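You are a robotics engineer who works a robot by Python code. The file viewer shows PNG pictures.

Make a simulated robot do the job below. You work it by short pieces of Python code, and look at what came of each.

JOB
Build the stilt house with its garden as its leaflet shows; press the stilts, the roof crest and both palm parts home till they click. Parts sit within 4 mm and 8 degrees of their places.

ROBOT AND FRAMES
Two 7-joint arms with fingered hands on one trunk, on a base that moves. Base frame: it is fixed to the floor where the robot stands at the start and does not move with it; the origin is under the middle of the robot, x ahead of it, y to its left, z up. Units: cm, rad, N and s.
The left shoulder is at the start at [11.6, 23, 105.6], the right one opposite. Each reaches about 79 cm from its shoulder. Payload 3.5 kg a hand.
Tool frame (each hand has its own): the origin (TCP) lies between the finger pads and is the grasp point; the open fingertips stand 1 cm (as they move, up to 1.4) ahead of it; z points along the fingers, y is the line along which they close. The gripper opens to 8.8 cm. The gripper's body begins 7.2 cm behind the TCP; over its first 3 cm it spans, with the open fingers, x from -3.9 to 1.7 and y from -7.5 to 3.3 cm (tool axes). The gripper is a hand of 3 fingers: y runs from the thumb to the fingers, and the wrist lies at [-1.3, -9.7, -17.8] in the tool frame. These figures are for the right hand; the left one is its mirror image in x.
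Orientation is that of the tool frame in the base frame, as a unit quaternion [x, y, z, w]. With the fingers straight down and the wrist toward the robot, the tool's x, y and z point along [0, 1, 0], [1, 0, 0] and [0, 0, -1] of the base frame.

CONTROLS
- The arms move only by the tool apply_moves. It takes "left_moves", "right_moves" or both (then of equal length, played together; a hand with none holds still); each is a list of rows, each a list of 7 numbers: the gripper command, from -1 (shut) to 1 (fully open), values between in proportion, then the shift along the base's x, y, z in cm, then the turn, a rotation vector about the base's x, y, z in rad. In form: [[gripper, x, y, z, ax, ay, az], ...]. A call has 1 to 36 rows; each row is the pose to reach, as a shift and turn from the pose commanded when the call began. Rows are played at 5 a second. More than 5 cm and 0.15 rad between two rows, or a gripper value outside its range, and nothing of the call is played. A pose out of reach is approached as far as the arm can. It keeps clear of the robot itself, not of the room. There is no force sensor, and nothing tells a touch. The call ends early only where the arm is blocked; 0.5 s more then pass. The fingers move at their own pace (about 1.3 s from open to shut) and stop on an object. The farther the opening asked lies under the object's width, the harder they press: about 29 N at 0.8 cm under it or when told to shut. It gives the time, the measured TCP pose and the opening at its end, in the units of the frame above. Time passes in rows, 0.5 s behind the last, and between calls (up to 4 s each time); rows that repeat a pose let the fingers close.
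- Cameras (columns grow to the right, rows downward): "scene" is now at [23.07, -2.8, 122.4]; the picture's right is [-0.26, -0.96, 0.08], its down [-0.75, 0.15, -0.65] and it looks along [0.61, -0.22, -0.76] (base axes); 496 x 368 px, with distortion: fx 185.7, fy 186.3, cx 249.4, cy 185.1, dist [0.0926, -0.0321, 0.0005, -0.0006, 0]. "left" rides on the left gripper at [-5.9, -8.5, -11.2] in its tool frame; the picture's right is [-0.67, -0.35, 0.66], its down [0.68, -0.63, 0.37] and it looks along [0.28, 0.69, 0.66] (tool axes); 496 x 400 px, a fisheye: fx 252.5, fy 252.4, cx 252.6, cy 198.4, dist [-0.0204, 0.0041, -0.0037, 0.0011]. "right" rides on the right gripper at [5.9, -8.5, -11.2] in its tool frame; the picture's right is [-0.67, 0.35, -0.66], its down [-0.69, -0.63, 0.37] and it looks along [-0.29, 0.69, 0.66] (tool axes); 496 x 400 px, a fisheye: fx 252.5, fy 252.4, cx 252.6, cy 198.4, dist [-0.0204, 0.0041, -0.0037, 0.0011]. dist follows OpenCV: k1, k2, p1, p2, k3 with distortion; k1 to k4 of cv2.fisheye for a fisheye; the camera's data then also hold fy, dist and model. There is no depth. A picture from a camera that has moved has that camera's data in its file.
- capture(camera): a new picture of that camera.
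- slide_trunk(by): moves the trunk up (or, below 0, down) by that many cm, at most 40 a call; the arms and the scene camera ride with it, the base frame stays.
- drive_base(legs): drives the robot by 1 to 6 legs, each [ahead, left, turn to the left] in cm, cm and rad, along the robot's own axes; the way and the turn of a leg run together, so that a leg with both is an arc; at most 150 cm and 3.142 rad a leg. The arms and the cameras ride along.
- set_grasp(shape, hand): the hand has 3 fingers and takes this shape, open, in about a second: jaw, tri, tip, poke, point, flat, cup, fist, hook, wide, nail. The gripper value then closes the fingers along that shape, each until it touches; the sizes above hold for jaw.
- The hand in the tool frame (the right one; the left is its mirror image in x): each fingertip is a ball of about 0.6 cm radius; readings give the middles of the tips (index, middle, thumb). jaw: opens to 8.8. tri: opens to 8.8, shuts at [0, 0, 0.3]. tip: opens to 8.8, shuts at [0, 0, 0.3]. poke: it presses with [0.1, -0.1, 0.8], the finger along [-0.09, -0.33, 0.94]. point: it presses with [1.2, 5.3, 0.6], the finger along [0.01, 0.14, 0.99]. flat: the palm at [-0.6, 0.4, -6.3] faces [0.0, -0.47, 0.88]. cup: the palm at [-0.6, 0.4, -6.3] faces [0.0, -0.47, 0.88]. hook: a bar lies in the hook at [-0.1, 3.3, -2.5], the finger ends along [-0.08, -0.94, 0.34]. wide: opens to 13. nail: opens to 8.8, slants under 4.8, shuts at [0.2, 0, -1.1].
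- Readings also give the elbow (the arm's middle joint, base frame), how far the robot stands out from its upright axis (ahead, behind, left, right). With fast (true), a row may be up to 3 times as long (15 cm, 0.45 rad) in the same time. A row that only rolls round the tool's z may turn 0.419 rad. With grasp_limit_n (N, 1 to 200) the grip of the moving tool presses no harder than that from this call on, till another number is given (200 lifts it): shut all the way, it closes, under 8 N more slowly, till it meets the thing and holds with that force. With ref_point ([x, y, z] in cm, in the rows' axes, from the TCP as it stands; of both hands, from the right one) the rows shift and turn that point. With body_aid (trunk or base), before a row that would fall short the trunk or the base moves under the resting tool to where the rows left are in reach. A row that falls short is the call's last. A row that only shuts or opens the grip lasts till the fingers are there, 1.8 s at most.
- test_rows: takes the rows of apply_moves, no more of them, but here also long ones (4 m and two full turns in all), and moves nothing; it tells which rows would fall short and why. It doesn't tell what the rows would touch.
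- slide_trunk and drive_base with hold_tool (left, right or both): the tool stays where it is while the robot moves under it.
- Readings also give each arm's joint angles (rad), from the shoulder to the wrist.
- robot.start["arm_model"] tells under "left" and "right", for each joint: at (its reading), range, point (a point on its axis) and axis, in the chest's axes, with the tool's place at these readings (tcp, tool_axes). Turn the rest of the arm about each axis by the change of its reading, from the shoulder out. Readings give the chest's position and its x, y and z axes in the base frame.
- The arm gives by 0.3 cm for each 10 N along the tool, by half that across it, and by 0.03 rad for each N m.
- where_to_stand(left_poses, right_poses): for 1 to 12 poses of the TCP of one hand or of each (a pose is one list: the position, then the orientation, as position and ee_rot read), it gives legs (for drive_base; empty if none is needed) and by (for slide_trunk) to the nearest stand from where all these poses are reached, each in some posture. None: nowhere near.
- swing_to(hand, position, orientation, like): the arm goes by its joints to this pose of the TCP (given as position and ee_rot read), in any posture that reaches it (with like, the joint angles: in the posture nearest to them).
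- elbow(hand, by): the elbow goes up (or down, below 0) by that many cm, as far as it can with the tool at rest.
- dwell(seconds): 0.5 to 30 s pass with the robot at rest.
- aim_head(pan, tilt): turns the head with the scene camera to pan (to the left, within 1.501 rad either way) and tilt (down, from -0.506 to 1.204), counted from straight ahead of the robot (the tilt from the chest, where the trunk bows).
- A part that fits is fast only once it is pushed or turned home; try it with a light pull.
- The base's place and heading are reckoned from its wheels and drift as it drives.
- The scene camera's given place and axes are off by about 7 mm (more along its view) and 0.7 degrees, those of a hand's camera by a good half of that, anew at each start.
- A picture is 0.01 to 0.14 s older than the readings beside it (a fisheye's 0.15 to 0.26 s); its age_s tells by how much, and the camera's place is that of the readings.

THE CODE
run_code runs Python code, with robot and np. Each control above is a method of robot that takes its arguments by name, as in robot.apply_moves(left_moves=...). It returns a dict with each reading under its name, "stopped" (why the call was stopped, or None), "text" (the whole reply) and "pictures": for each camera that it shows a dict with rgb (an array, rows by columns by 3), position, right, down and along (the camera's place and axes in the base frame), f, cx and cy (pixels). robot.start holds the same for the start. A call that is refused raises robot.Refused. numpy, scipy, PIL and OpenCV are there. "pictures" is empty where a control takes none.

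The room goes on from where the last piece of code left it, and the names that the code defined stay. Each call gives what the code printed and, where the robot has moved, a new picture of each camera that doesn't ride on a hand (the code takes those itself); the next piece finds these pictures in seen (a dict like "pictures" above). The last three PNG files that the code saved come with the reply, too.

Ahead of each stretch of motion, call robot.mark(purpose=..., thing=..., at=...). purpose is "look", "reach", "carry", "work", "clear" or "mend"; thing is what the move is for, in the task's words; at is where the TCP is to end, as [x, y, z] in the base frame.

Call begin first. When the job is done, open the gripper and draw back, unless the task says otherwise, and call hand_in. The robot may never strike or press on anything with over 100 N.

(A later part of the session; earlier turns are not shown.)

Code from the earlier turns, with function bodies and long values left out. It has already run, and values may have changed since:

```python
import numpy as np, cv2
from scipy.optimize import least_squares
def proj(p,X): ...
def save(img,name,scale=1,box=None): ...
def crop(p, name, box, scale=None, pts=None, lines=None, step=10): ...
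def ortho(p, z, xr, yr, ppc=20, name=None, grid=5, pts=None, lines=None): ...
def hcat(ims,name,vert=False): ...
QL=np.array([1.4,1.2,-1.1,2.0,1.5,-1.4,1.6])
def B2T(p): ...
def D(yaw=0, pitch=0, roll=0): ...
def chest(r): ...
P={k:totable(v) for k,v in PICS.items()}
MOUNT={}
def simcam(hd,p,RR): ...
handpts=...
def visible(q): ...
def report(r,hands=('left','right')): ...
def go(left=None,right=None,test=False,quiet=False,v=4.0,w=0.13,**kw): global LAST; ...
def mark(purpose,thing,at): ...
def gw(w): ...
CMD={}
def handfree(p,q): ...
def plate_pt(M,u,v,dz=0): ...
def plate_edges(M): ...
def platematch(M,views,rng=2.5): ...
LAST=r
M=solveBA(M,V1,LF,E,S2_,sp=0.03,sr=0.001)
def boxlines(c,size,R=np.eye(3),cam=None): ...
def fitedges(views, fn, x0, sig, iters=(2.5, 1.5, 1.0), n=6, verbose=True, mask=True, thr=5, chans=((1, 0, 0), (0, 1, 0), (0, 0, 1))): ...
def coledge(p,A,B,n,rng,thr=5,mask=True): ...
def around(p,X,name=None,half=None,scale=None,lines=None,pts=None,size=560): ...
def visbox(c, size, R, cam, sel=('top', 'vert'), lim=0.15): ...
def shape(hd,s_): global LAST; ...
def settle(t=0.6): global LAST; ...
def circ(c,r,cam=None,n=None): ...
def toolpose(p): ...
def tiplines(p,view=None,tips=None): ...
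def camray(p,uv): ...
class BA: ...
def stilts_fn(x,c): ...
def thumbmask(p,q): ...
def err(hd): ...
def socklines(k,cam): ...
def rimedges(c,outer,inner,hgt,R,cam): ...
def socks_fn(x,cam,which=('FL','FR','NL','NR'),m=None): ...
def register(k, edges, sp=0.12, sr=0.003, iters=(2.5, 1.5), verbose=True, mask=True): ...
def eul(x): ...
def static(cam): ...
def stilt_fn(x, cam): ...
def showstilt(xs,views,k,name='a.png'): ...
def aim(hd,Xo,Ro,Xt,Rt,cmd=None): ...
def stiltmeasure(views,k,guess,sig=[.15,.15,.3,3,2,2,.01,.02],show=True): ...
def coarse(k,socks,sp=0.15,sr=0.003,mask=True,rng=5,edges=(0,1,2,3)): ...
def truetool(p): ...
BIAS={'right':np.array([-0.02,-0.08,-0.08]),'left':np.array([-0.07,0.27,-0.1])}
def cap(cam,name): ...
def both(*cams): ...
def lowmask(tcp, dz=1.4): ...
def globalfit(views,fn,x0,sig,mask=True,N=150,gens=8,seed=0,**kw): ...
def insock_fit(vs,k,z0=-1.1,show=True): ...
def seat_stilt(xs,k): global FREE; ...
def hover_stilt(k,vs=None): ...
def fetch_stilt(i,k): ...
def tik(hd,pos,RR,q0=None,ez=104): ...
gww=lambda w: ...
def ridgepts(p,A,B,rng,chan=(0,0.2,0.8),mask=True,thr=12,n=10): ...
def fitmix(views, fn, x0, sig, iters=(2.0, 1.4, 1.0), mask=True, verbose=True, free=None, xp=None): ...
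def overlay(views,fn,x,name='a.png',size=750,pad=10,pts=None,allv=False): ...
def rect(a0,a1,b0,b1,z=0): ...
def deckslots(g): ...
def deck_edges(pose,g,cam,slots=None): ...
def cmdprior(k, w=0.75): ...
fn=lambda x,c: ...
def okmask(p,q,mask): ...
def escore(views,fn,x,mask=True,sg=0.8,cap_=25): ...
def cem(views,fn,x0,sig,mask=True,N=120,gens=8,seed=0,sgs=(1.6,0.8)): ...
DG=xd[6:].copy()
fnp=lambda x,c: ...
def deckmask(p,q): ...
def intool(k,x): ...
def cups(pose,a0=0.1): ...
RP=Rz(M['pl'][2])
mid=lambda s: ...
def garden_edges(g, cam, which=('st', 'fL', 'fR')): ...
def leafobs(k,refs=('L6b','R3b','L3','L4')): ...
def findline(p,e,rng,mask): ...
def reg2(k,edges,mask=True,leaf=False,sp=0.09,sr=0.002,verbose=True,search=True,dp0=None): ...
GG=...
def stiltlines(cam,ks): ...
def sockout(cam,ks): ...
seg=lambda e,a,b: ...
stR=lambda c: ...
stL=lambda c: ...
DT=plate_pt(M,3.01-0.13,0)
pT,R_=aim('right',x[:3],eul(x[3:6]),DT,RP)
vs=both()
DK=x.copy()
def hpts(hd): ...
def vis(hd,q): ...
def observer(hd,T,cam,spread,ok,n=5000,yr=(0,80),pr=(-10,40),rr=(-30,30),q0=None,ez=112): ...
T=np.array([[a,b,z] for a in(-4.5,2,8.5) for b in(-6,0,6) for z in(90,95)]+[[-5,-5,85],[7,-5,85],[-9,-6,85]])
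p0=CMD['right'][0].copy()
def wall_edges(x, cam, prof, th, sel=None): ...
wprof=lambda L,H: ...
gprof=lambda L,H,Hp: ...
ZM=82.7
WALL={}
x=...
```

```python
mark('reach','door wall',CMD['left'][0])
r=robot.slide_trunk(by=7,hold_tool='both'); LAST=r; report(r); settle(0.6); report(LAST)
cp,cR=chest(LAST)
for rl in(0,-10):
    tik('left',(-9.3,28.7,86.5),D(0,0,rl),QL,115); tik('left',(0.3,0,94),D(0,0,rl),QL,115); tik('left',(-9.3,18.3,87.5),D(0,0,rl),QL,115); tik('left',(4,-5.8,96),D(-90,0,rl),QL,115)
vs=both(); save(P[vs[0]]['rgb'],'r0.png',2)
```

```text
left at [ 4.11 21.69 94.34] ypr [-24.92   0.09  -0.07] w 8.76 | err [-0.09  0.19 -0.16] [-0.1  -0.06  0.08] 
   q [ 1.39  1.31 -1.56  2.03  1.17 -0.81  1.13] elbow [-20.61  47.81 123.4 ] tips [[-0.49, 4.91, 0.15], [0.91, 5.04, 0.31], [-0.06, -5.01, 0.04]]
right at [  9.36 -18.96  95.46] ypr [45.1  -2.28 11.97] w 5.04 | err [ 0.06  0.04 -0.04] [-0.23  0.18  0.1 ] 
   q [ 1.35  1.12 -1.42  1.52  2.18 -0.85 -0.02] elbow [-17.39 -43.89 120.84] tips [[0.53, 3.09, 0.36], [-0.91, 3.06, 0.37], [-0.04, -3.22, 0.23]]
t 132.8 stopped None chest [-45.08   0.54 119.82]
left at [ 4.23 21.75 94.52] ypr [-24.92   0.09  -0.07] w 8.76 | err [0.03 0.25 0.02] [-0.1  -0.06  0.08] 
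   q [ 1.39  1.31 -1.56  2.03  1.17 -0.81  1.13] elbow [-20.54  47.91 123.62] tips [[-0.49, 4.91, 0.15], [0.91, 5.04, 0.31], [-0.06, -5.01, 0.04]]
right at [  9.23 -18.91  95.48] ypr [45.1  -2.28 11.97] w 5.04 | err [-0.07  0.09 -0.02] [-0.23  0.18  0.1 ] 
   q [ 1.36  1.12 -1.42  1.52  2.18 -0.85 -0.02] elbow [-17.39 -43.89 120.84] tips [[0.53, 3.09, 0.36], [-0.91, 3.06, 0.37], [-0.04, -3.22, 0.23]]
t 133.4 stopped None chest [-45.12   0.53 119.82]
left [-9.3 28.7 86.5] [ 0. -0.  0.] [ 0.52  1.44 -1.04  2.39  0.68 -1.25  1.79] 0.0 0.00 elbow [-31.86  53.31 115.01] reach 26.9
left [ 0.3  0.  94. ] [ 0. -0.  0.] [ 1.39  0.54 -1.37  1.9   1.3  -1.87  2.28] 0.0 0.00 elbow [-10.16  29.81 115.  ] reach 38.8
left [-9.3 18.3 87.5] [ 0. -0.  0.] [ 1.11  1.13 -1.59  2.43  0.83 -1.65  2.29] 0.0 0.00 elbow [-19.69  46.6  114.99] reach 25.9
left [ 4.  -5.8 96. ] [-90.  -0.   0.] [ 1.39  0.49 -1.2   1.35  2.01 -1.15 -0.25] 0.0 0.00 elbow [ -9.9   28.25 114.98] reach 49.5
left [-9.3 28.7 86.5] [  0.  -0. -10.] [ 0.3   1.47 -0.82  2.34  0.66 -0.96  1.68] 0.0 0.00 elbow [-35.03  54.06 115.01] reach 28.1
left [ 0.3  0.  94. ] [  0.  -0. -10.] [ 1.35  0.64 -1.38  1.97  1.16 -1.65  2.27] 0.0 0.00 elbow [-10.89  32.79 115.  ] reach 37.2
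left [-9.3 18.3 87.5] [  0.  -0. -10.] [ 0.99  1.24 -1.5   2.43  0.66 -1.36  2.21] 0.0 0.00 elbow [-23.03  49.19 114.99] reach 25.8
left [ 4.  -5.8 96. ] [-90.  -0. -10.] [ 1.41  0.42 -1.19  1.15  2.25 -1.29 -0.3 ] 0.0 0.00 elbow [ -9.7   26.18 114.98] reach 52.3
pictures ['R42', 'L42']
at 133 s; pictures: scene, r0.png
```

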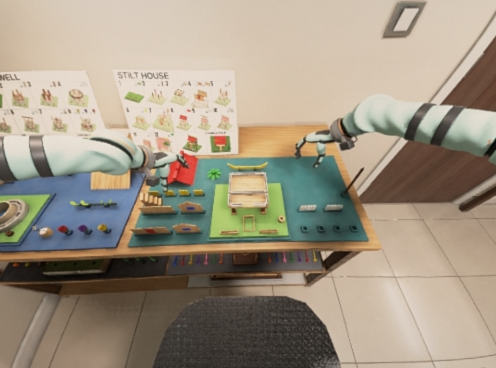

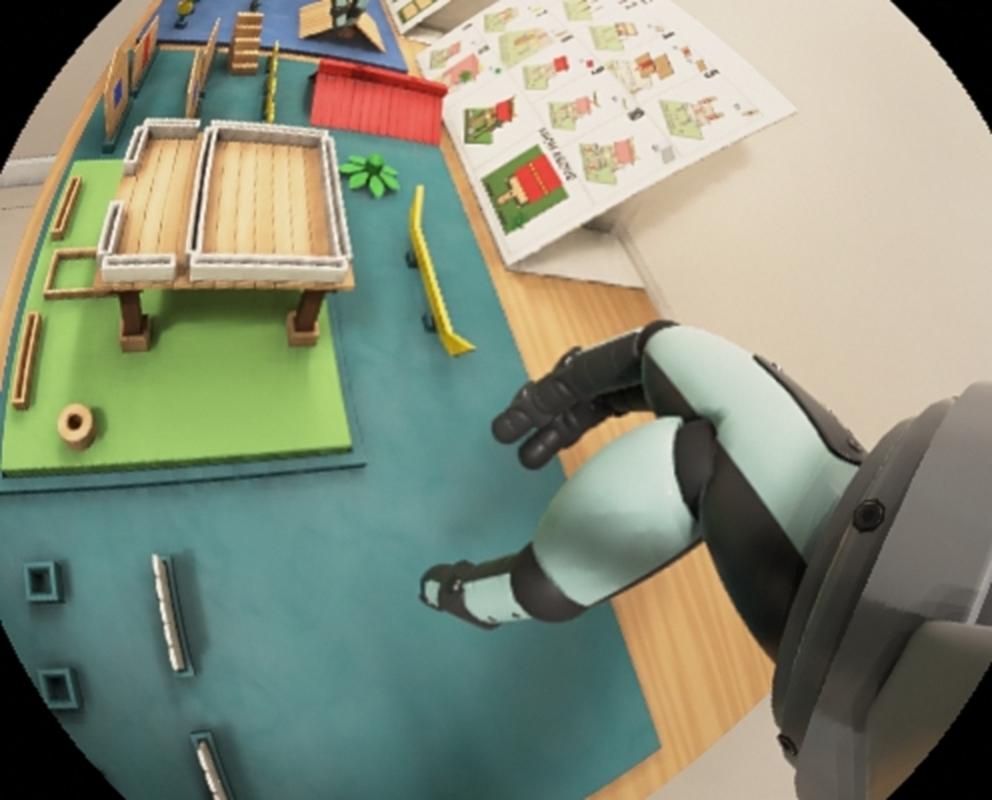

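```python
pe=plate_edges(M)
stR2=lambda c:[seg(pe[1],0,1),seg(pe[0],0.7,1),seg(pe[3],0,0.2)]+garden_edges(GG,c,('fL','fR'))+sockout(c,['FR','NR'])
reg2('R42',stR2,leaf=True); reg2('L42',stL,leaf=True)
DK=fitmix(['R42','L42'],fnp,DK,[.3,.3,.5,2,3,3],free={'R42':(.03,.001),'L42':(.03,.001)})
BIAS['right']=truetool(P['R42'])[0]-CMD['right'][0]; BIAS['left']=truetool(P['L42'])[0]-CMD['left'][0]; print(BIAS)
G=np.array([-9.3,28.5,90.3])
W=[((0,25,94.5),D(-12,0,-3),gw(5)),(G+[0.5,0,1.5],D(0,0,-5),gw(2.6)),(G,D(0.5,0,-5),gw(2.4),1.5)]
go(left=W,test=True)
mark('reach','door wall',G); go(left=W); settle(); report(LAST,['left'])
vs=both('left'); cmdprior(vs[0]); save(P[vs[0]]['rgb'],'l0.png',2)
fw=lambda x,c:wall_edges([x[0],x[1],ZM,x[2],x[3],0],c,wprof(x[4],x[5]),x[6],(1,2,3))
overlay(vs,fw,WALL['door'],size=1000)
```

```text
reg R42 true-cmd [-0.    0.02  0.01] rot [-1.01 -0.3  -1.79] 107 18 med 0.12
reg L42 true-cmd [-0.19  0.24 -0.13] rot [ 0.47 -0.37 -0.38] 73 8 med 0.10
[1.74, -0.086, 91.174, 0.333, 0.073, 0.021] 
  +- [0.03, 0.03, 0.03, 0.07, 0.08, 0.07] 
   {'R42': (175, 0.1), 'L42': (159, 0.09)} {'R42': (array([-0.01, -0.01, -0.01]), array([-0.21,  0.14,  0.32])), 'L42': (array([0.01, 0.  , 0.01]), array([-0.35, -0.21,  0.11]))}
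{'right': array([-0.01,  0.01, -0.  ]), 'left': array([-0.18,  0.24, -0.11])}
7 rows: every row is in reach
left fingertips at the last pose, as now bent (base frame): [[60.5, 0.5, 90.1], [60.4, 1.9, 89.9], [50.6, -0.3, 90.2]]
left at [-9.44 28.75 90.32] ypr [ 0.45  0.13 -5.37] w 2.49 | err [-0.14  0.25  0.02] [-0.37 -0.14 -0.05] 
   q [ 0.99  1.64 -1.51  2.48  0.62 -1.02  1.96] elbow [-31.19  53.21 123.23] tips [[-0.56, 1.64, 0.35], [0.88, 1.78, 0.28], [0.02, -1.78, 0.19]]
t 135.3 stopped None chest [-45.11   0.41 119.92]
left at [-9.54 28.85 90.31] ypr [ 0.45  0.13 -5.37] w 2.24 | err [-0.24  0.35  0.01] [-0.37 -0.14 -0.05] 
   q [ 0.99  1.64 -1.51  2.48  0.62 -1.02  1.96] elbow [-31.19  53.21 123.23] tips [[-0.52, 1.78, 0.34], [0.88, 1.78, 0.28], [0.0, -1.85, 0.3]]
t 135.9 stopped None chest [-45.11   0.41 119.91]
pictures ['L43']
at 136 s; pictures: scene, l0.png, a.png
```

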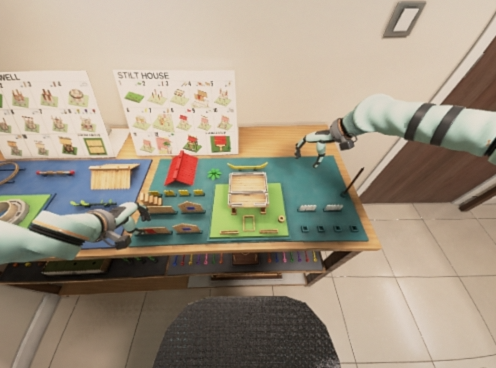

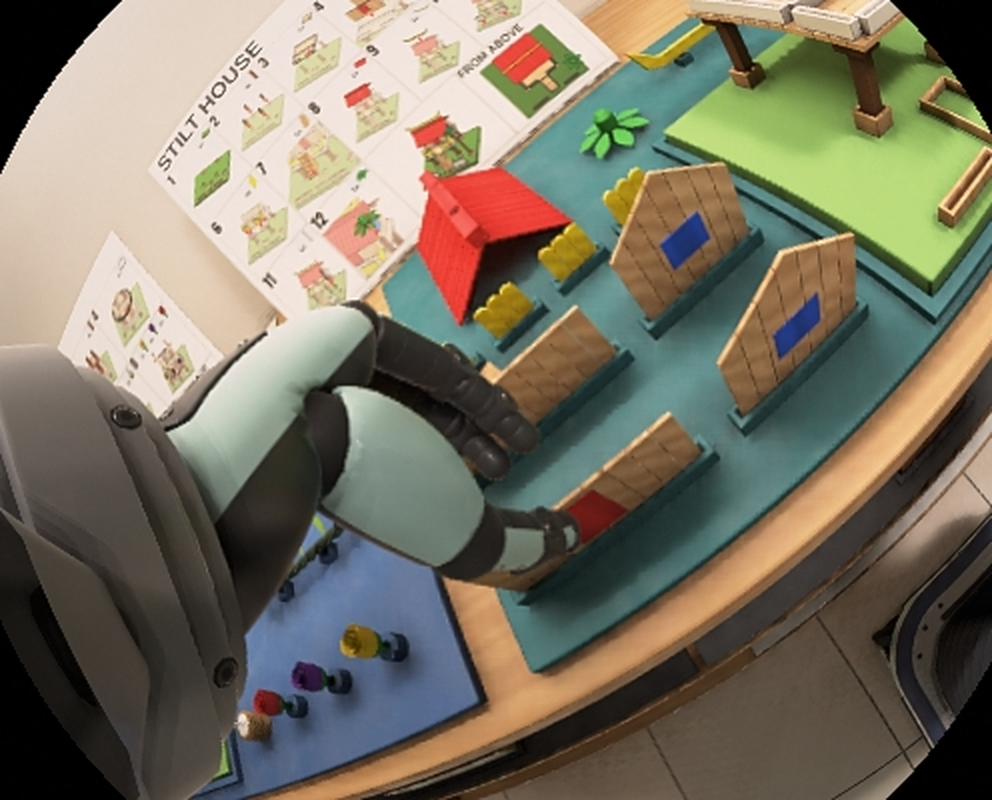

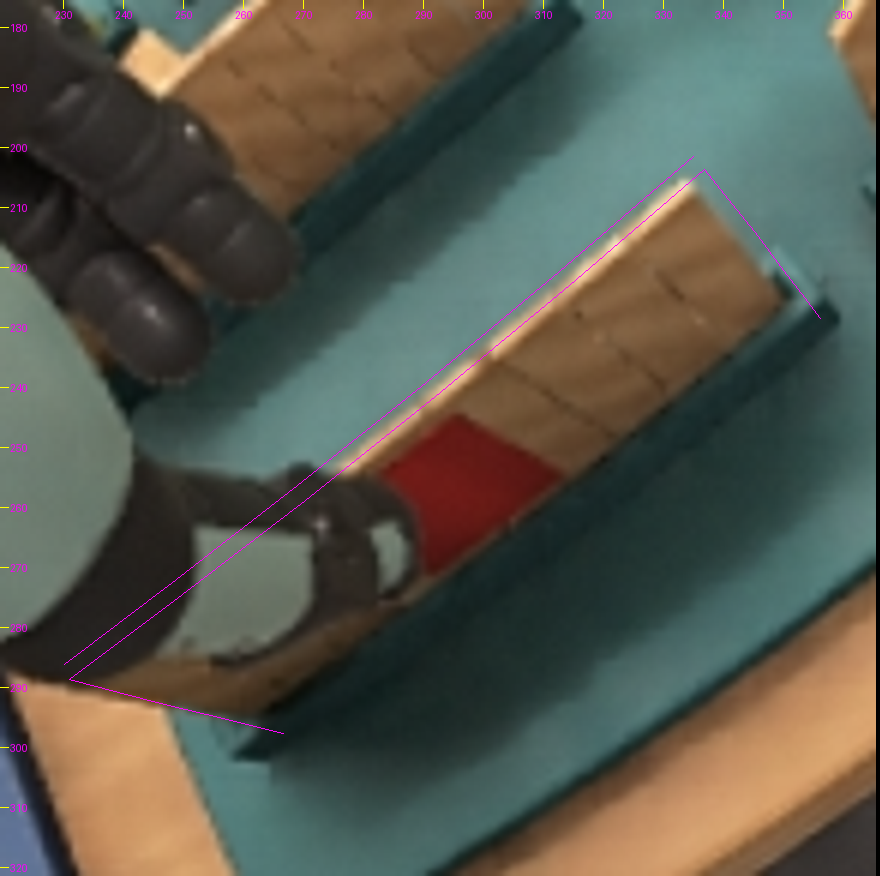

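```python
def lmask(p,q):
    if p['cam']!='left' or p.get('width',9)>6: return handfree(p,q)
    if np.hypot(q[0]-250,q[1]-199)>274: return False
    poly=np.array([[0,168],[100,168],[170,144],[200,150],[250,185],[273,215],[268,228],[255,242],[246,250],[275,249],[292,260],[292,276],[262,289],[215,292],[165,270],[130,330],[120,400],[0,400]],np.float32)
    return cv2.pointPolygonTest(poly,(float(q[0]),float(q[1])),False)<0
stL2=lambda c:[seg(pe[3],0,0.3),seg(pe[3],0.75,1),seg(pe[2],0.75,1),seg(pe[0],0,0.15)]+garden_edges(GG,c,('st','fL'))+sockout(c,['FL','NL'])
reg2('L43',stL2,leaf=True)
vv=['L43','L5','L6b','L42','L0']
for nme in('door','back'):
    x=cem(vv,fw,WALL[nme],[.1,.15,.5,1,.15,.15,0],N=100,mask=lmask); x[6]=0.28; WALL[nme]=fitmix(vv,fw,x,[.3,.3,2,2,.3,.3,.1],mask=lmask)
fg=lambda x,c:wall_edges([x[0],x[1],ZM,x[2],x[3],0],c,gprof(x[4],x[5],x[7]),x[6],(1,2,3,4))
for nme,u in(('g1',-9.2),('g2',-2.1)):
    x=cem(vv,fg,[u,18.5,0.4,0,7,4.7,0.25,6.7],[.15,.25,.5,1,.2,.2,0,.3],N=150,mask=lmask); WALL[nme]=fitmix(vv,fg,x,[.3,.3,2,2,.3,.3,.1,.3],mask=lmask)
al=lambda x,c:fw(WALL['door'],c)+fw(WALL['back'],c)+fg(WALL['g1'],c)+fg(WALL['g2'],c)
p=P['L43']; crop(p,'a.png',(220,70,450,310),5,lines=[np.array(e[:2]) for e in al(0,p) if e[2]]+tiplines(p))
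```

```text
reg L43 true-cmd [-0.17  0.23 -0.1 ] rot [ 0.58 -0.13 -1.43] 108 20 med 0.11
[-9.244, 28.866, 0.149, -0.077, 10.01, 4.826, 0.194] 
  +- [0.04, 0.02, 0.11, 0.44, 0.05, 0.02, 0.01] 
   {'L43': (20, 0.12), 'L5': (16, 0.11), 'L6b': (14, 0.23), 'L42': (11, 0.42), 'L0': (24, 0.24)} {}
[-2.013, 29.057, 0.192, -2.745, 9.873, 4.84, 0.214] 
  +- [0.02, 0.04, 0.11, 0.3, 0.07, 0.02, 0.01] 
   {'L43': (8, 0.18), 'L5': (28, 0.19), 'L6b': (23, 0.14), 'L42': (23, 0.25), 'L0': (21, 0.3)} {}
[-8.531, 17.828, 1.275, 0.544, 7.69, 4.04, 0.216, 6.126] 
  +- [0.03, 0.01, 0.13, 0.32, 0.03, 0.02, 0.01, 0.02] 
   {'L43': (57, 0.21), 'L6b': (28, 0.32), 'L42': (27, 0.42), 'L0': (13, 0.26)} {}
[-1.982, 18.355, 0.579, -1.684, 6.999, 5.253, 0.198, 7.508] 
  +- [0.02, 0.01, 0.09, 0.17, 0.02, 0.02, 0.01, 0.02] 
   {'L43': (49, 0.33), 'L5': (38, 0.13), 'L6b': (50, 0.15), 'L42': (30, 0.38), 'L0': (39, 0.44)} {}
at 136 s; pictures: a.png
```

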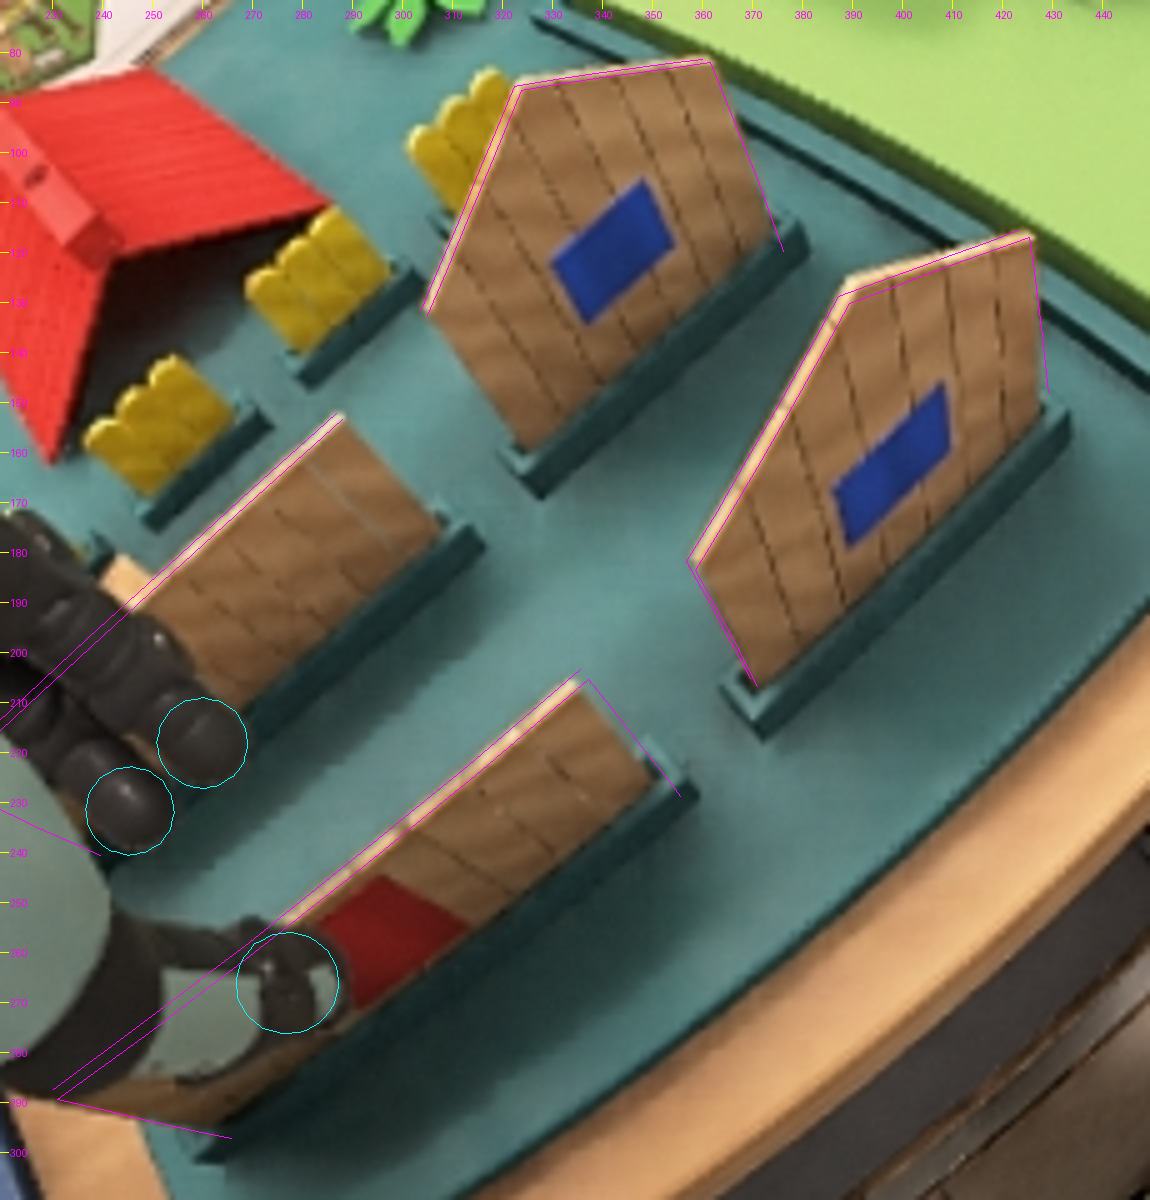

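```python
BIAS['left']=np.array([-0.17,0.23,-0.1])
G=np.array([-9.245+0.05,28.92,86.6])-BIAS['left']
mark('reach','door wall',G)
go(left=[(G+[0,0,1.8],D(0.2,0,-4),gw(1.8),2),(G,None,None,1.0)],quiet=True)
mark('work','door wall',G)
go(left=[(None,None,-1)],grasp_limit_n=8); settle(0.5); report(LAST,['left'])
vs=both('left'); reg2(vs[0],stL2,leaf=True); p=P[vs[0]]
WD=[0.22,9.88,4.83]
fwp=lambda x,c,sel=(0,1,2,3):wall_edges(x,c,wprof(WD[1],WD[2]),WD[0],sel)
crop(p,'a.png',(170,140,380,310),5,lines=[np.array(e[:2]) for e in fwp([-9.245,28.95,ZM,0.2,0,0],p) if e[2]]+tiplines(p))
```

```text
left at [-9.23 28.93 86.79] ypr [ 0.04  0.14 -4.31] w 0.03 | err [-0.21  0.24  0.09] [-0.31 -0.14 -0.16] 
   q [ 0.95  1.55 -1.57  2.39  0.5  -1.02  2.  ] elbow [-29.48  52.88 120.97] tips [[-0.49, 0.52, 0.34], [0.89, 0.47, 0.29], [-0.03, -0.5, 0.18]]
t 139.1 stopped None chest [-45.1    0.41 119.9 ]
left at [-9.23 28.94 86.78] ypr [ 0.04  0.14 -4.31] w 0.03 | err [-0.21  0.25  0.08] [-0.31 -0.14 -0.16] 
   q [ 0.95  1.55 -1.57  2.39  0.5  -1.02  2.  ] elbow [-29.48  52.88 120.97] tips [[-0.49, 0.52, 0.34], [0.89, 0.47, 0.29], [-0.07, -0.65, 0.21]]
t 139.6 stopped None chest [-45.1    0.41 119.9 ]
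pictures ['L44']
reg L44 true-cmd [-0.15  0.18 -0.04] rot [ 0.96 -2.11 -0.64] 83 18 med 0.13
at 140 s; pictures: scene, a.png
```

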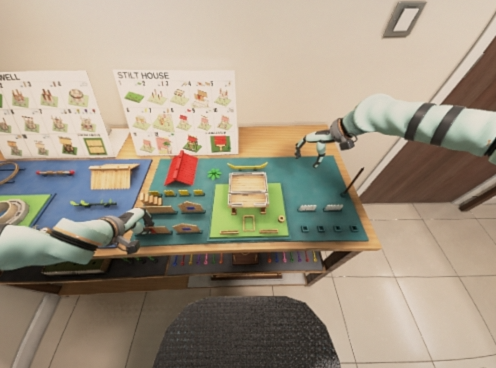

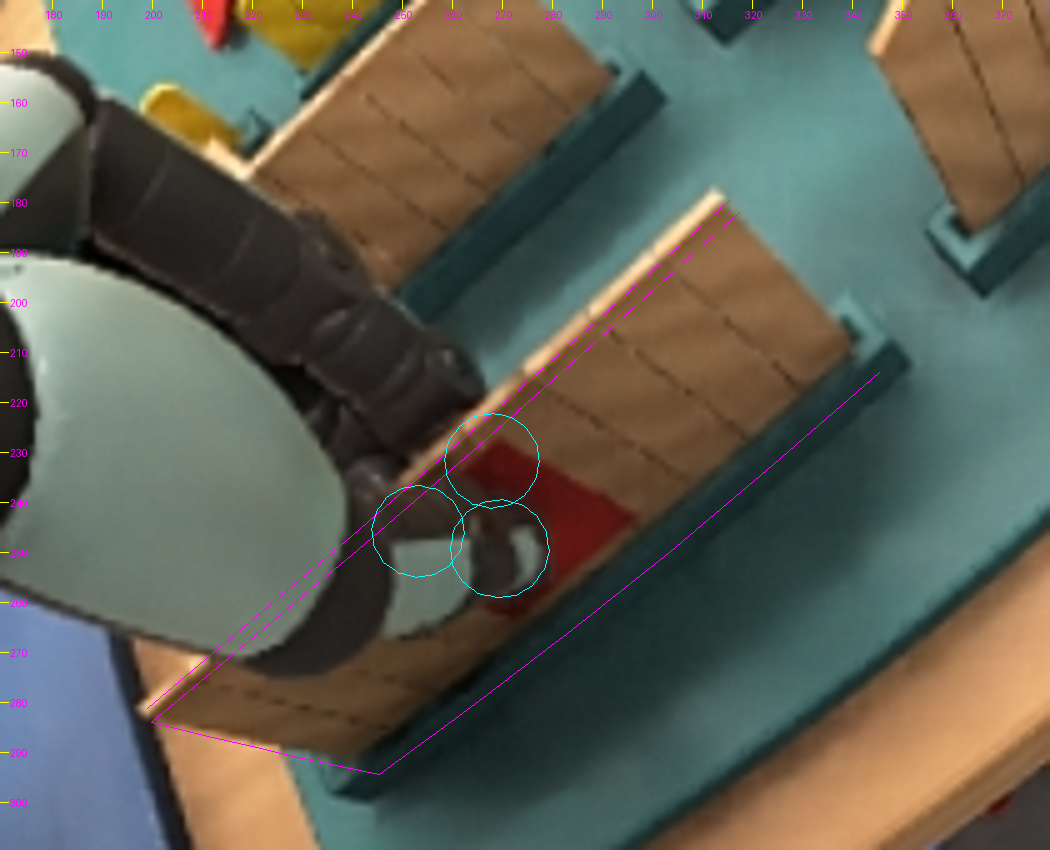

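```python
def deckpt(a,b,z=0): return DK[:3]+eul(DK[3:6])@np.array([a,b,z])
SL=deckslots(DG)
def slot(n):
    a0,a1,b0,b1=SL[n]; return deckpt((a0+a1)/2,(b0+b1)/2)
T=slot('mid')+[0.1,0,4.0+1.0]-BIAS['left']; p0=CMD['left'][0].copy()
W=[(p0+[0,0,1.6],None,None,0.8),(p0+[1.2,0,6.5],None,None,2.5),(p0+[4,-2,10],None,None,3.2),(T+[-0.8,4,1.5],D(0.3,0,-4),None,3.5),(T+[0,0,0.8],None,None,2),(T,None,None,0.8)]
go(left=W,test=True)
mark('carry','door wall',T); go(left=W); settle(); report(LAST,['left'])
vs=both('left','right'); save(P[vs[0]]['rgb'],'l0.png',2); crop(P[vs[1]],'r0.png',(30,10,200,160))
```

```text
18 rows: every row is in reach
left fingertips at the last pose, as now bent (base frame): [[69.5, -27.5, 96.0], [69.3, -26.1, 95.9], [68.3, -27.1, 96.1]]
left at [ 0.42 -0.21 96.34] ypr [ 0.04  0.06 -4.23] w 0.03 | err [-0.16  0.11  0.06] [-0.23 -0.06 -0.26] 
   q [ 1.54  0.62 -1.48  1.97  1.32 -1.69  2.34] elbow [ -9.72  30.53 120.51] tips [[-0.49, 0.52, 0.34], [0.94, 0.46, 0.35], [-0.07, -0.65, 0.21]]
t 144.4 stopped None chest [-45.03   0.39 119.93]
left at [ 0.45 -0.18 96.32] ypr [ 0.2   0.07 -4.07] w 0.03 | err [-0.13  0.15  0.04] [-0.07 -0.07 -0.1 ] 
   q [ 1.54  0.62 -1.48  1.97  1.32 -1.7   2.34] elbow [ -9.54  30.29 119.99] tips [[-0.49, 0.52, 0.34], [0.94, 0.46, 0.35], [-0.07, -0.65, 0.21]]
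t 145.0 stopped None chest [-45.02   0.39 119.93]
pictures ['L45', 'R45']
at 145 s; pictures: scene, l0.png, r0.png
```

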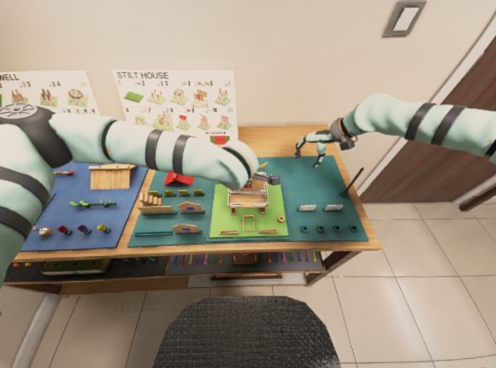

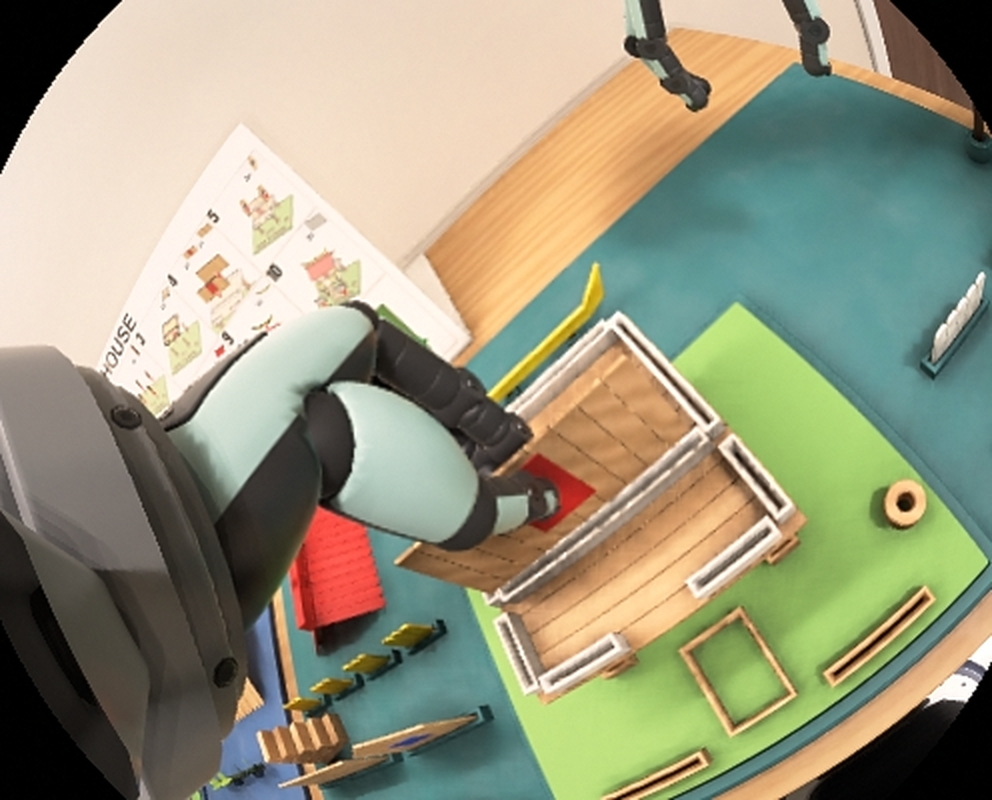

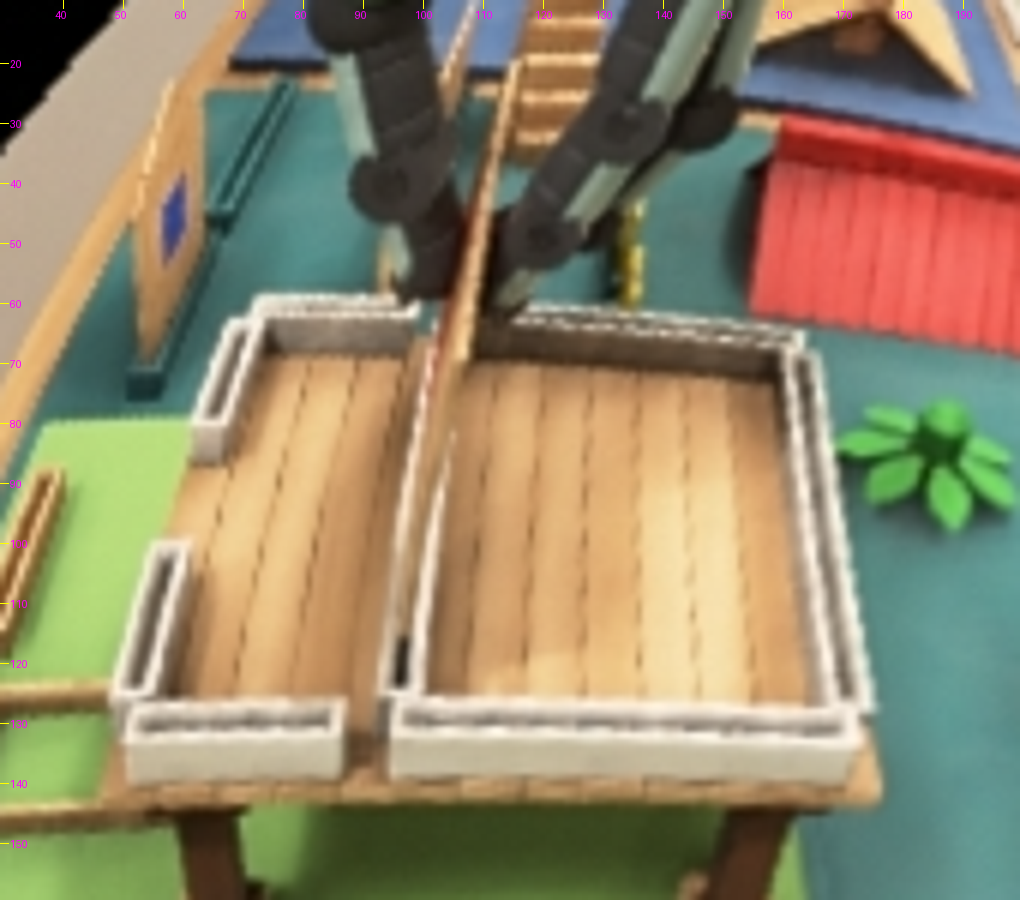

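```python
def dk(c,slots): return [e for e in deck_edges(DK,DG,c,slots) if e[2] and e[3]=='r']
stLh=lambda c:dk(c,['gR','pR','pL','fL','fR'])+garden_edges(GG,c)+[seg(pe[1],0,1),seg(pe[2],0,0.5)]
stRh=lambda c:stR2(c)+dk(c,['gR','pR','fL','fR','back'])
def lmask(p,q):
    if p['cam']!='left' or p.get('width',9)>6: return handfree(p,q)
    if np.hypot(q[0]-250,q[1]-199)>274: return False
    if p['width']>1.5: poly=np.array([[0,168],[100,168],[170,144],[200,150],[250,185],[273,215],[268,228],[255,242],[246,250],[275,249],[292,260],[292,276],[262,289],[215,292],[165,270],[130,330],[120,400],[0,400]],np.float32)
    else: poly=np.array([[0,168],[100,168],[170,144],[200,155],[240,180],[264,206],[268,220],[256,228],[262,233],[280,238],[282,258],[262,268],[225,278],[165,262],[130,330],[120,400],[0,400]],np.float32)
    return cv2.pointPolygonTest(poly,(float(q[0]),float(q[1])),False)<0
reg2('L45',stLh,mask=lmask); reg2('R45',stRh,leaf=True)
crop(P['L45'],'a.png',(190,155,370,320),6); crop(P['R45'],'b.png',(80,10,130,135),8)
```

```text
reg L45 true-cmd [-0.23  0.07 -0.06] rot [ 0.58 -1.21  1.85] 215 0 med 0.10
reg R45 true-cmd [ 0.   -0.07 -0.01] rot [ 0.23  0.39 -2.69] 203 18 med 0.10
at 145 s; pictures: a.png, b.png
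```

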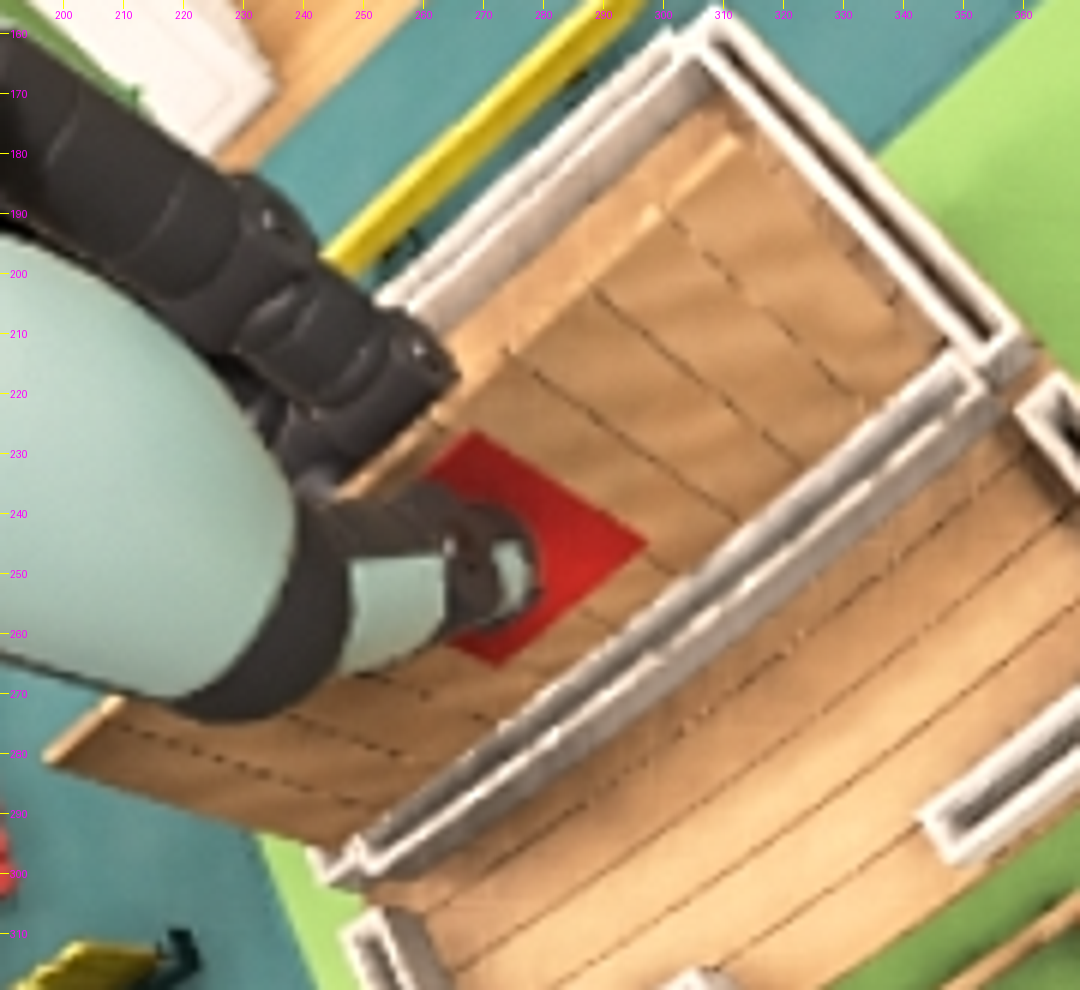

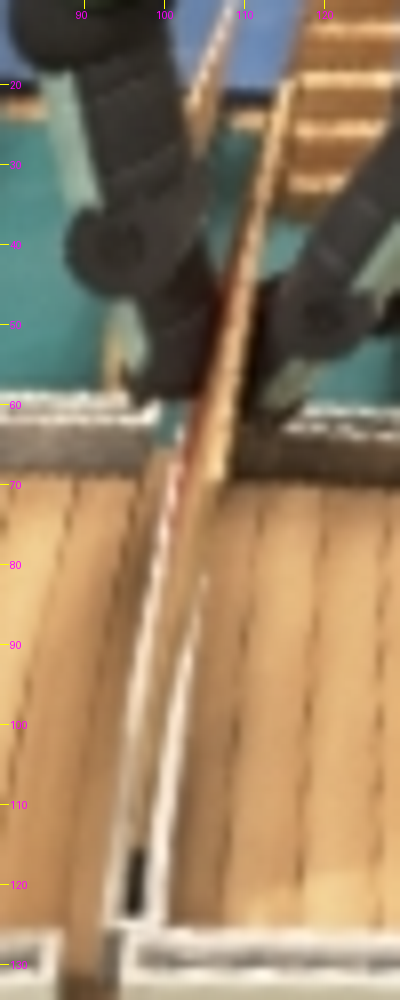

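```python
def ptfit(obs,x0,sig,verbose=True):
    # obs: (view, model point or function of x, pixel)
    x0=np.array(x0,float); sig=np.array(sig,float)
    def res(x): return [proj(P[k],x[:3]+eul(x[3:6])@np.array(m(x) if callable(m) else m,float))-np.array(uv) for k,m,uv in obs]
    o=least_squares(lambda x:np.concatenate(res(x)+[(x-x0)/sig*0.5]),x0,x_scale=sig)
    if verbose: print('pt',np.round(o.x,3).tolist(),np.round(res(o.x),1).tolist())
    return o.x
S_=slot('mid')
xw=ptfit([('R45',lambda x:(0,-x[6]/2,x[7]),(106.2,69.2)),('R45',lambda x:(0,x[6]/2,x[7]),(115.5,19.5)),('R45',lambda x:(0,-x[6]/2,0),(96.5,115.2)),
 ('L45',lambda x:(0,-x[6]/2,x[7]),(311.8,178)),('L45',lambda x:(0,x[6]/2,x[7]),(197.8,281)),('L45',lambda x:(-.11,-x[6]/2,0),(348.3,212.5)),('L45',lambda x:(-.11,x[6]/2,0),(248.5,295.5))],list(S_+[0,0,1])+[0.3,4,0,9.88,4.83],[.5,.5,.5,3,5,3,.2,.2])
def wfn(x,c,prof=None,th=0.22,front=None):
    prof=prof or wprof(x[6],x[7])
    if c['cam']=='left': return wall_edges(x,c,prof,th)
    c0=np.asarray(x[:3]); R=eul(x[3:6]); pt=lambda b,z:c0+R@np.array([0,b,z])
    return [(pt(*prof[2]),pt(*prof[3]),True,'w')]
x2=fitmix(['L45','R45'],wfn,xw,[.05,.05,.05,.5,1,.5,.08,.08],iters=(1.3,1.0),mask=lmask)
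print('foot - slot',xw[:3]-S_,x2[:3]-S_)
overlay(['L45','R45'],lambda x,c:wall_edges(x,c,wprof(x[6],x[7]),0.22),x2,allv=True)
```

```text
pt [0.221, -0.213, 92.105, 0.855, 4.04, -1.299, 10.012, 4.995] [[-0.8, -0.9], [0.0, 1.4], [-0.5, 1.0], [0.3, -1.4], [0.6, -0.0], [-1.6, 0.8], [-0.8, 0.4]]
[0.244, -0.134, 92.141, 1.222, 4.049, -0.248, 10.112, 4.945] 
  +- [0.02, 0.03, 0.04, 0.21, 0.29, 0.28, 0.06, 0.04] 
   {'L45': (28, 0.11), 'R45': (10, 0.2)} {}
foot - slot [-0.09 -0.12  0.93] [-0.06 -0.04  0.97]
at 145 s; pictures: a.png
```

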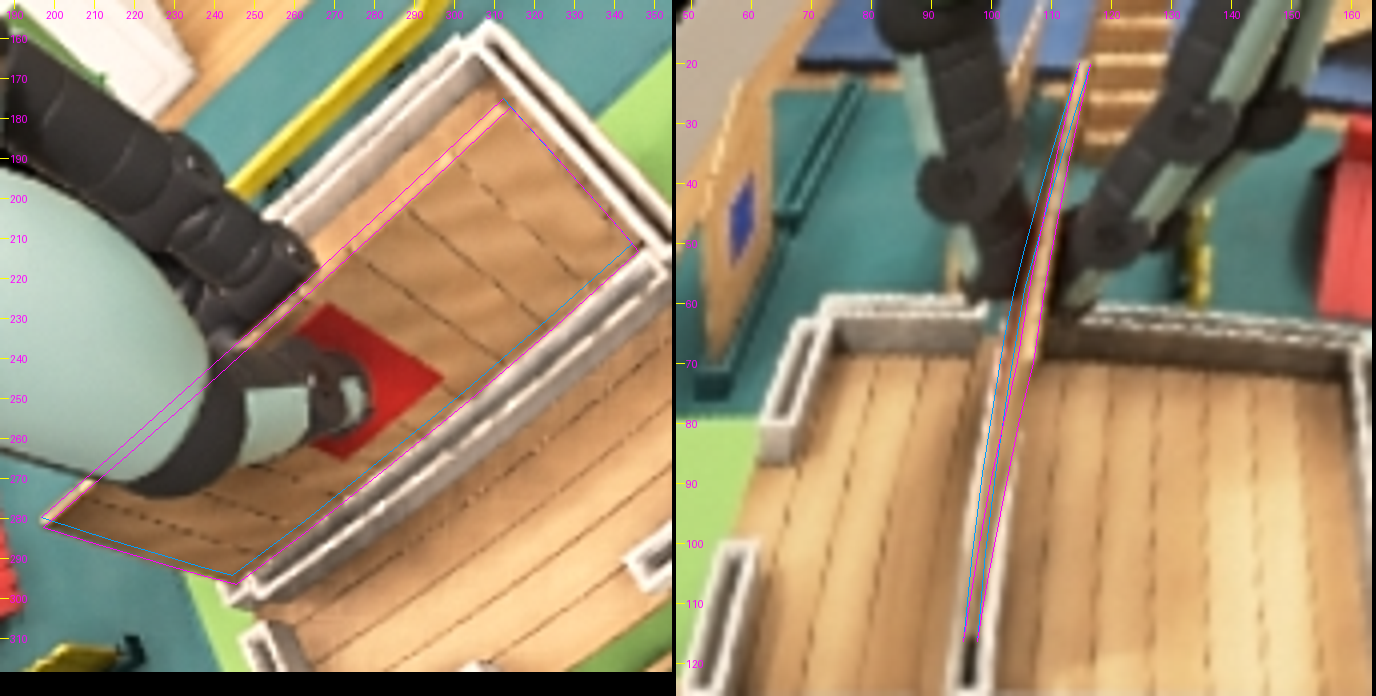

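```python
RDK=eul(DK[3:6]); xo=x2.copy(); xo[:6]=0.7*x2[:6]+0.3*xw[:6]
pT,R_=aim('left',xo[:3],eul(xo[3:6]),S_,RDK)
mark('carry','door wall',pT+[0,0,0.3])
go(left=[(pT+[0,0,0.3],R_,None,0.4,3)]); settle(0.5)
vs=both('left','right'); reg2(vs[0],stLh,mask=lmask); reg2(vs[1],stRh,leaf=True)
x0=list(S_+[0,0,0.3])+[DK[3],0,0,10.05,4.95]
def wfn(x,c,prof=None,th=0.22,hand='left'):
    prof=prof or wprof(x[6],x[7])
    if c['cam']==hand: return wall_edges(x,c,prof,th)
    c0=np.asarray(x[:3]); R=eul(x[3:6]); pt=lambda b,z:c0+R@np.array([0,b,z])
    return [(pt(*prof[2]),pt(*prof[3]),True,'w')]
x2=fitmix(vs,wfn,x0,[.1,.1,.1,1,2,1,.03,.03],iters=(2,1.3,1.0),mask=lmask); print('foot - slot',x2[:3]-S_)
overlay(vs,lambda x,c:wall_edges(x,c,wprof(x[6],x[7]),0.22),x2,allv=True); crop(P[vs[1]],'b.png',(80,20,125,135),8)
```

```text
left at [ 0.1  -0.31 95.5 ] ypr [-0.58  3.78 -3.54] w 0.03 | err [-0.26  0.   -0.13] [-0.18  0.19 -0.07] 
   q [ 1.53  0.61 -1.51  2.    1.24 -1.73  2.4 ] elbow [ -9.63  30.14 119.65] tips [[-0.47, 0.46, 0.3], [0.94, 0.46, 0.35], [-0.07, -0.65, 0.21]]
t 146.0 stopped None chest [-45.03   0.38 119.93]
pictures ['L46', 'R46']
reg L46 true-cmd [-0.27  0.03  0.  ] rot [ 0.53 -0.93  0.27] 211 0 med 0.10
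reg R46 true-cmd [ 0.   -0.07 -0.01] rot [ 0.09  0.41 -2.76] 203 18 med 0.10
[0.186, -0.098, 91.536, 0.569, 1.092, 0.93, 10.053, 4.968] 
  +- [0.02, 0.02, 0.03, 0.19, 0.25, 0.25, 0.02, 0.03] 
   {'L46': (31, 0.2), 'R46': (10, 0.11)} {}
foot - slot [-0.12 -0.    0.36]
at 146 s; pictures: scene, a.png, b.png
```

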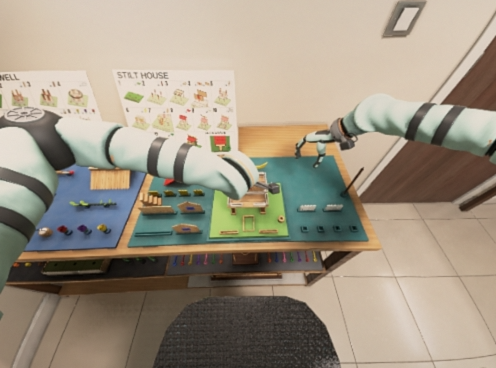

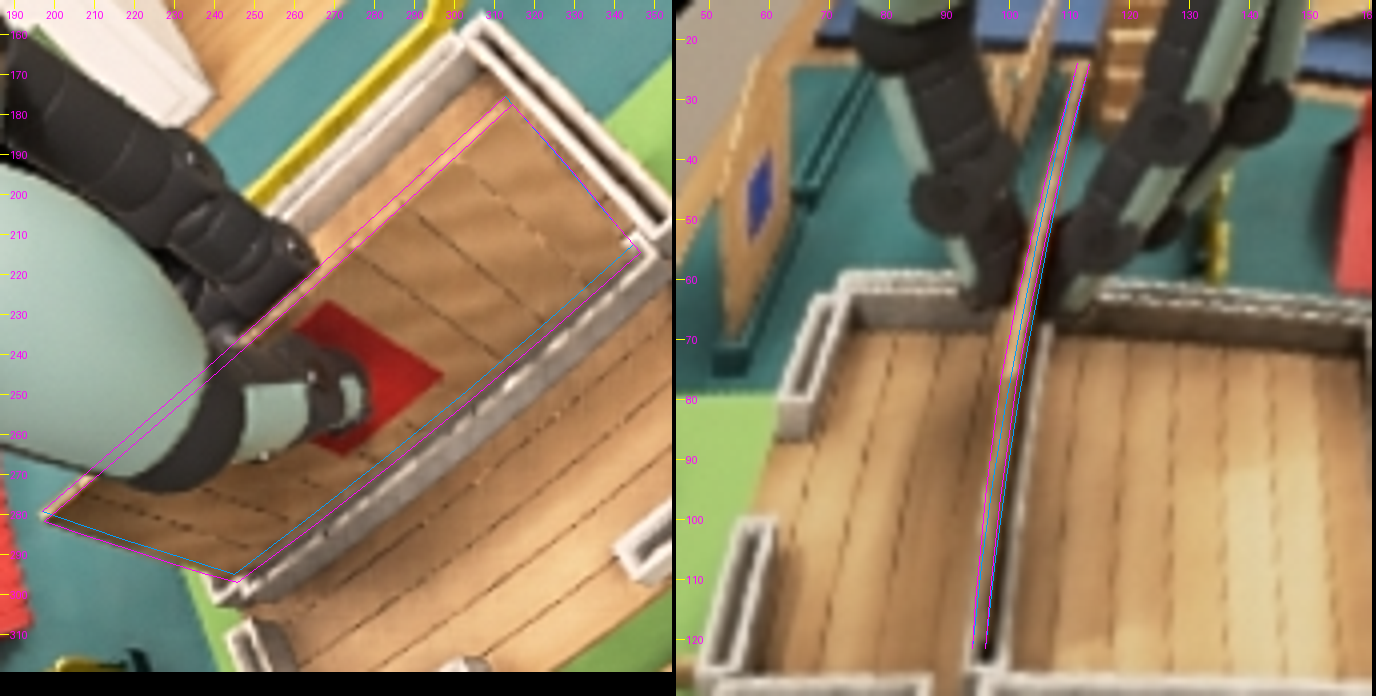

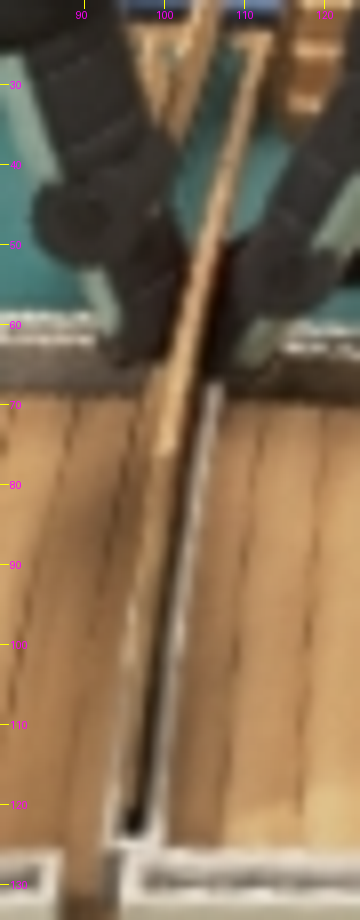

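```python
xo=x2.copy(); xo[5]*=0.5
pT,R_=aim('left',xo[:3],eul(xo[3:6]),S_,RDK)
mark('carry','door wall',pT-[0,0,0.9])
go(left=[(pT+[0,0,0.25],R_,None,0.4,2),(pT-[0,0,0.85],None,None,0.25)]); settle(0.5)
vs=both('left','right'); reg2(vs[0],stLh,mask=lmask); reg2(vs[1],stRh,leaf=True)
x0=list(S_+[0,0,-0.85])+[DK[3],0,0,10.05,4.95]
wfn_in=lambda x,c:[(e[0],e[1],e[2] and max(e[0][2],e[1][2])>92,e[3]) for e in wfn(x,c)]
x2=fitmix(vs,wfn_in,x0,[.05,.1,.4,1,2,1,.03,.03],iters=(3,2,1.3,1.0),mask=lmask); print('foot - slot',x2[:3]-S_)
overlay(vs,lambda x,c:wall_edges(x,c,wprof(x[6],x[7]),0.22),x2,allv=True)
```

```text
left at [ 0.09 -0.13 94.45] ypr [-0.6   5.23 -3.79] w 0.03 | err [-0.31  0.14  0.02] [-0.01 -0.23  0.12] 
   q [ 1.5   0.6  -1.53  2.    1.18 -1.73  2.42] elbow [ -9.81  30.36 118.57] tips [[-0.48, 0.34, 0.34], [0.94, 0.46, 0.35], [-0.05, -0.57, 0.25]]
t 148.2 stopped None chest [-45.01   0.33 120.01]
pictures ['L47', 'R47']
reg L47 true-cmd [-0.27  0.08  0.07] rot [ 1.82 -0.32  1.7 ] 209 0 med 0.11
reg R47 true-cmd [-0.01 -0.1  -0.01] rot [ 0.48  0.5  -2.32] 201 18 med 0.11
[0.246, -0.152, 90.409, 0.137, 0.553, 2.349, 10.051, 4.95] 
  +- [0.04, 0.02, 0.04, 0.19, 0.47, 0.25, 0.02, 0.03] 
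   {'L47': (21, 0.25), 'R47': (10, 0.12)} {}
foot - slot [-0.06 -0.06 -0.77]
at 149 s; pictures: scene, a.png
```

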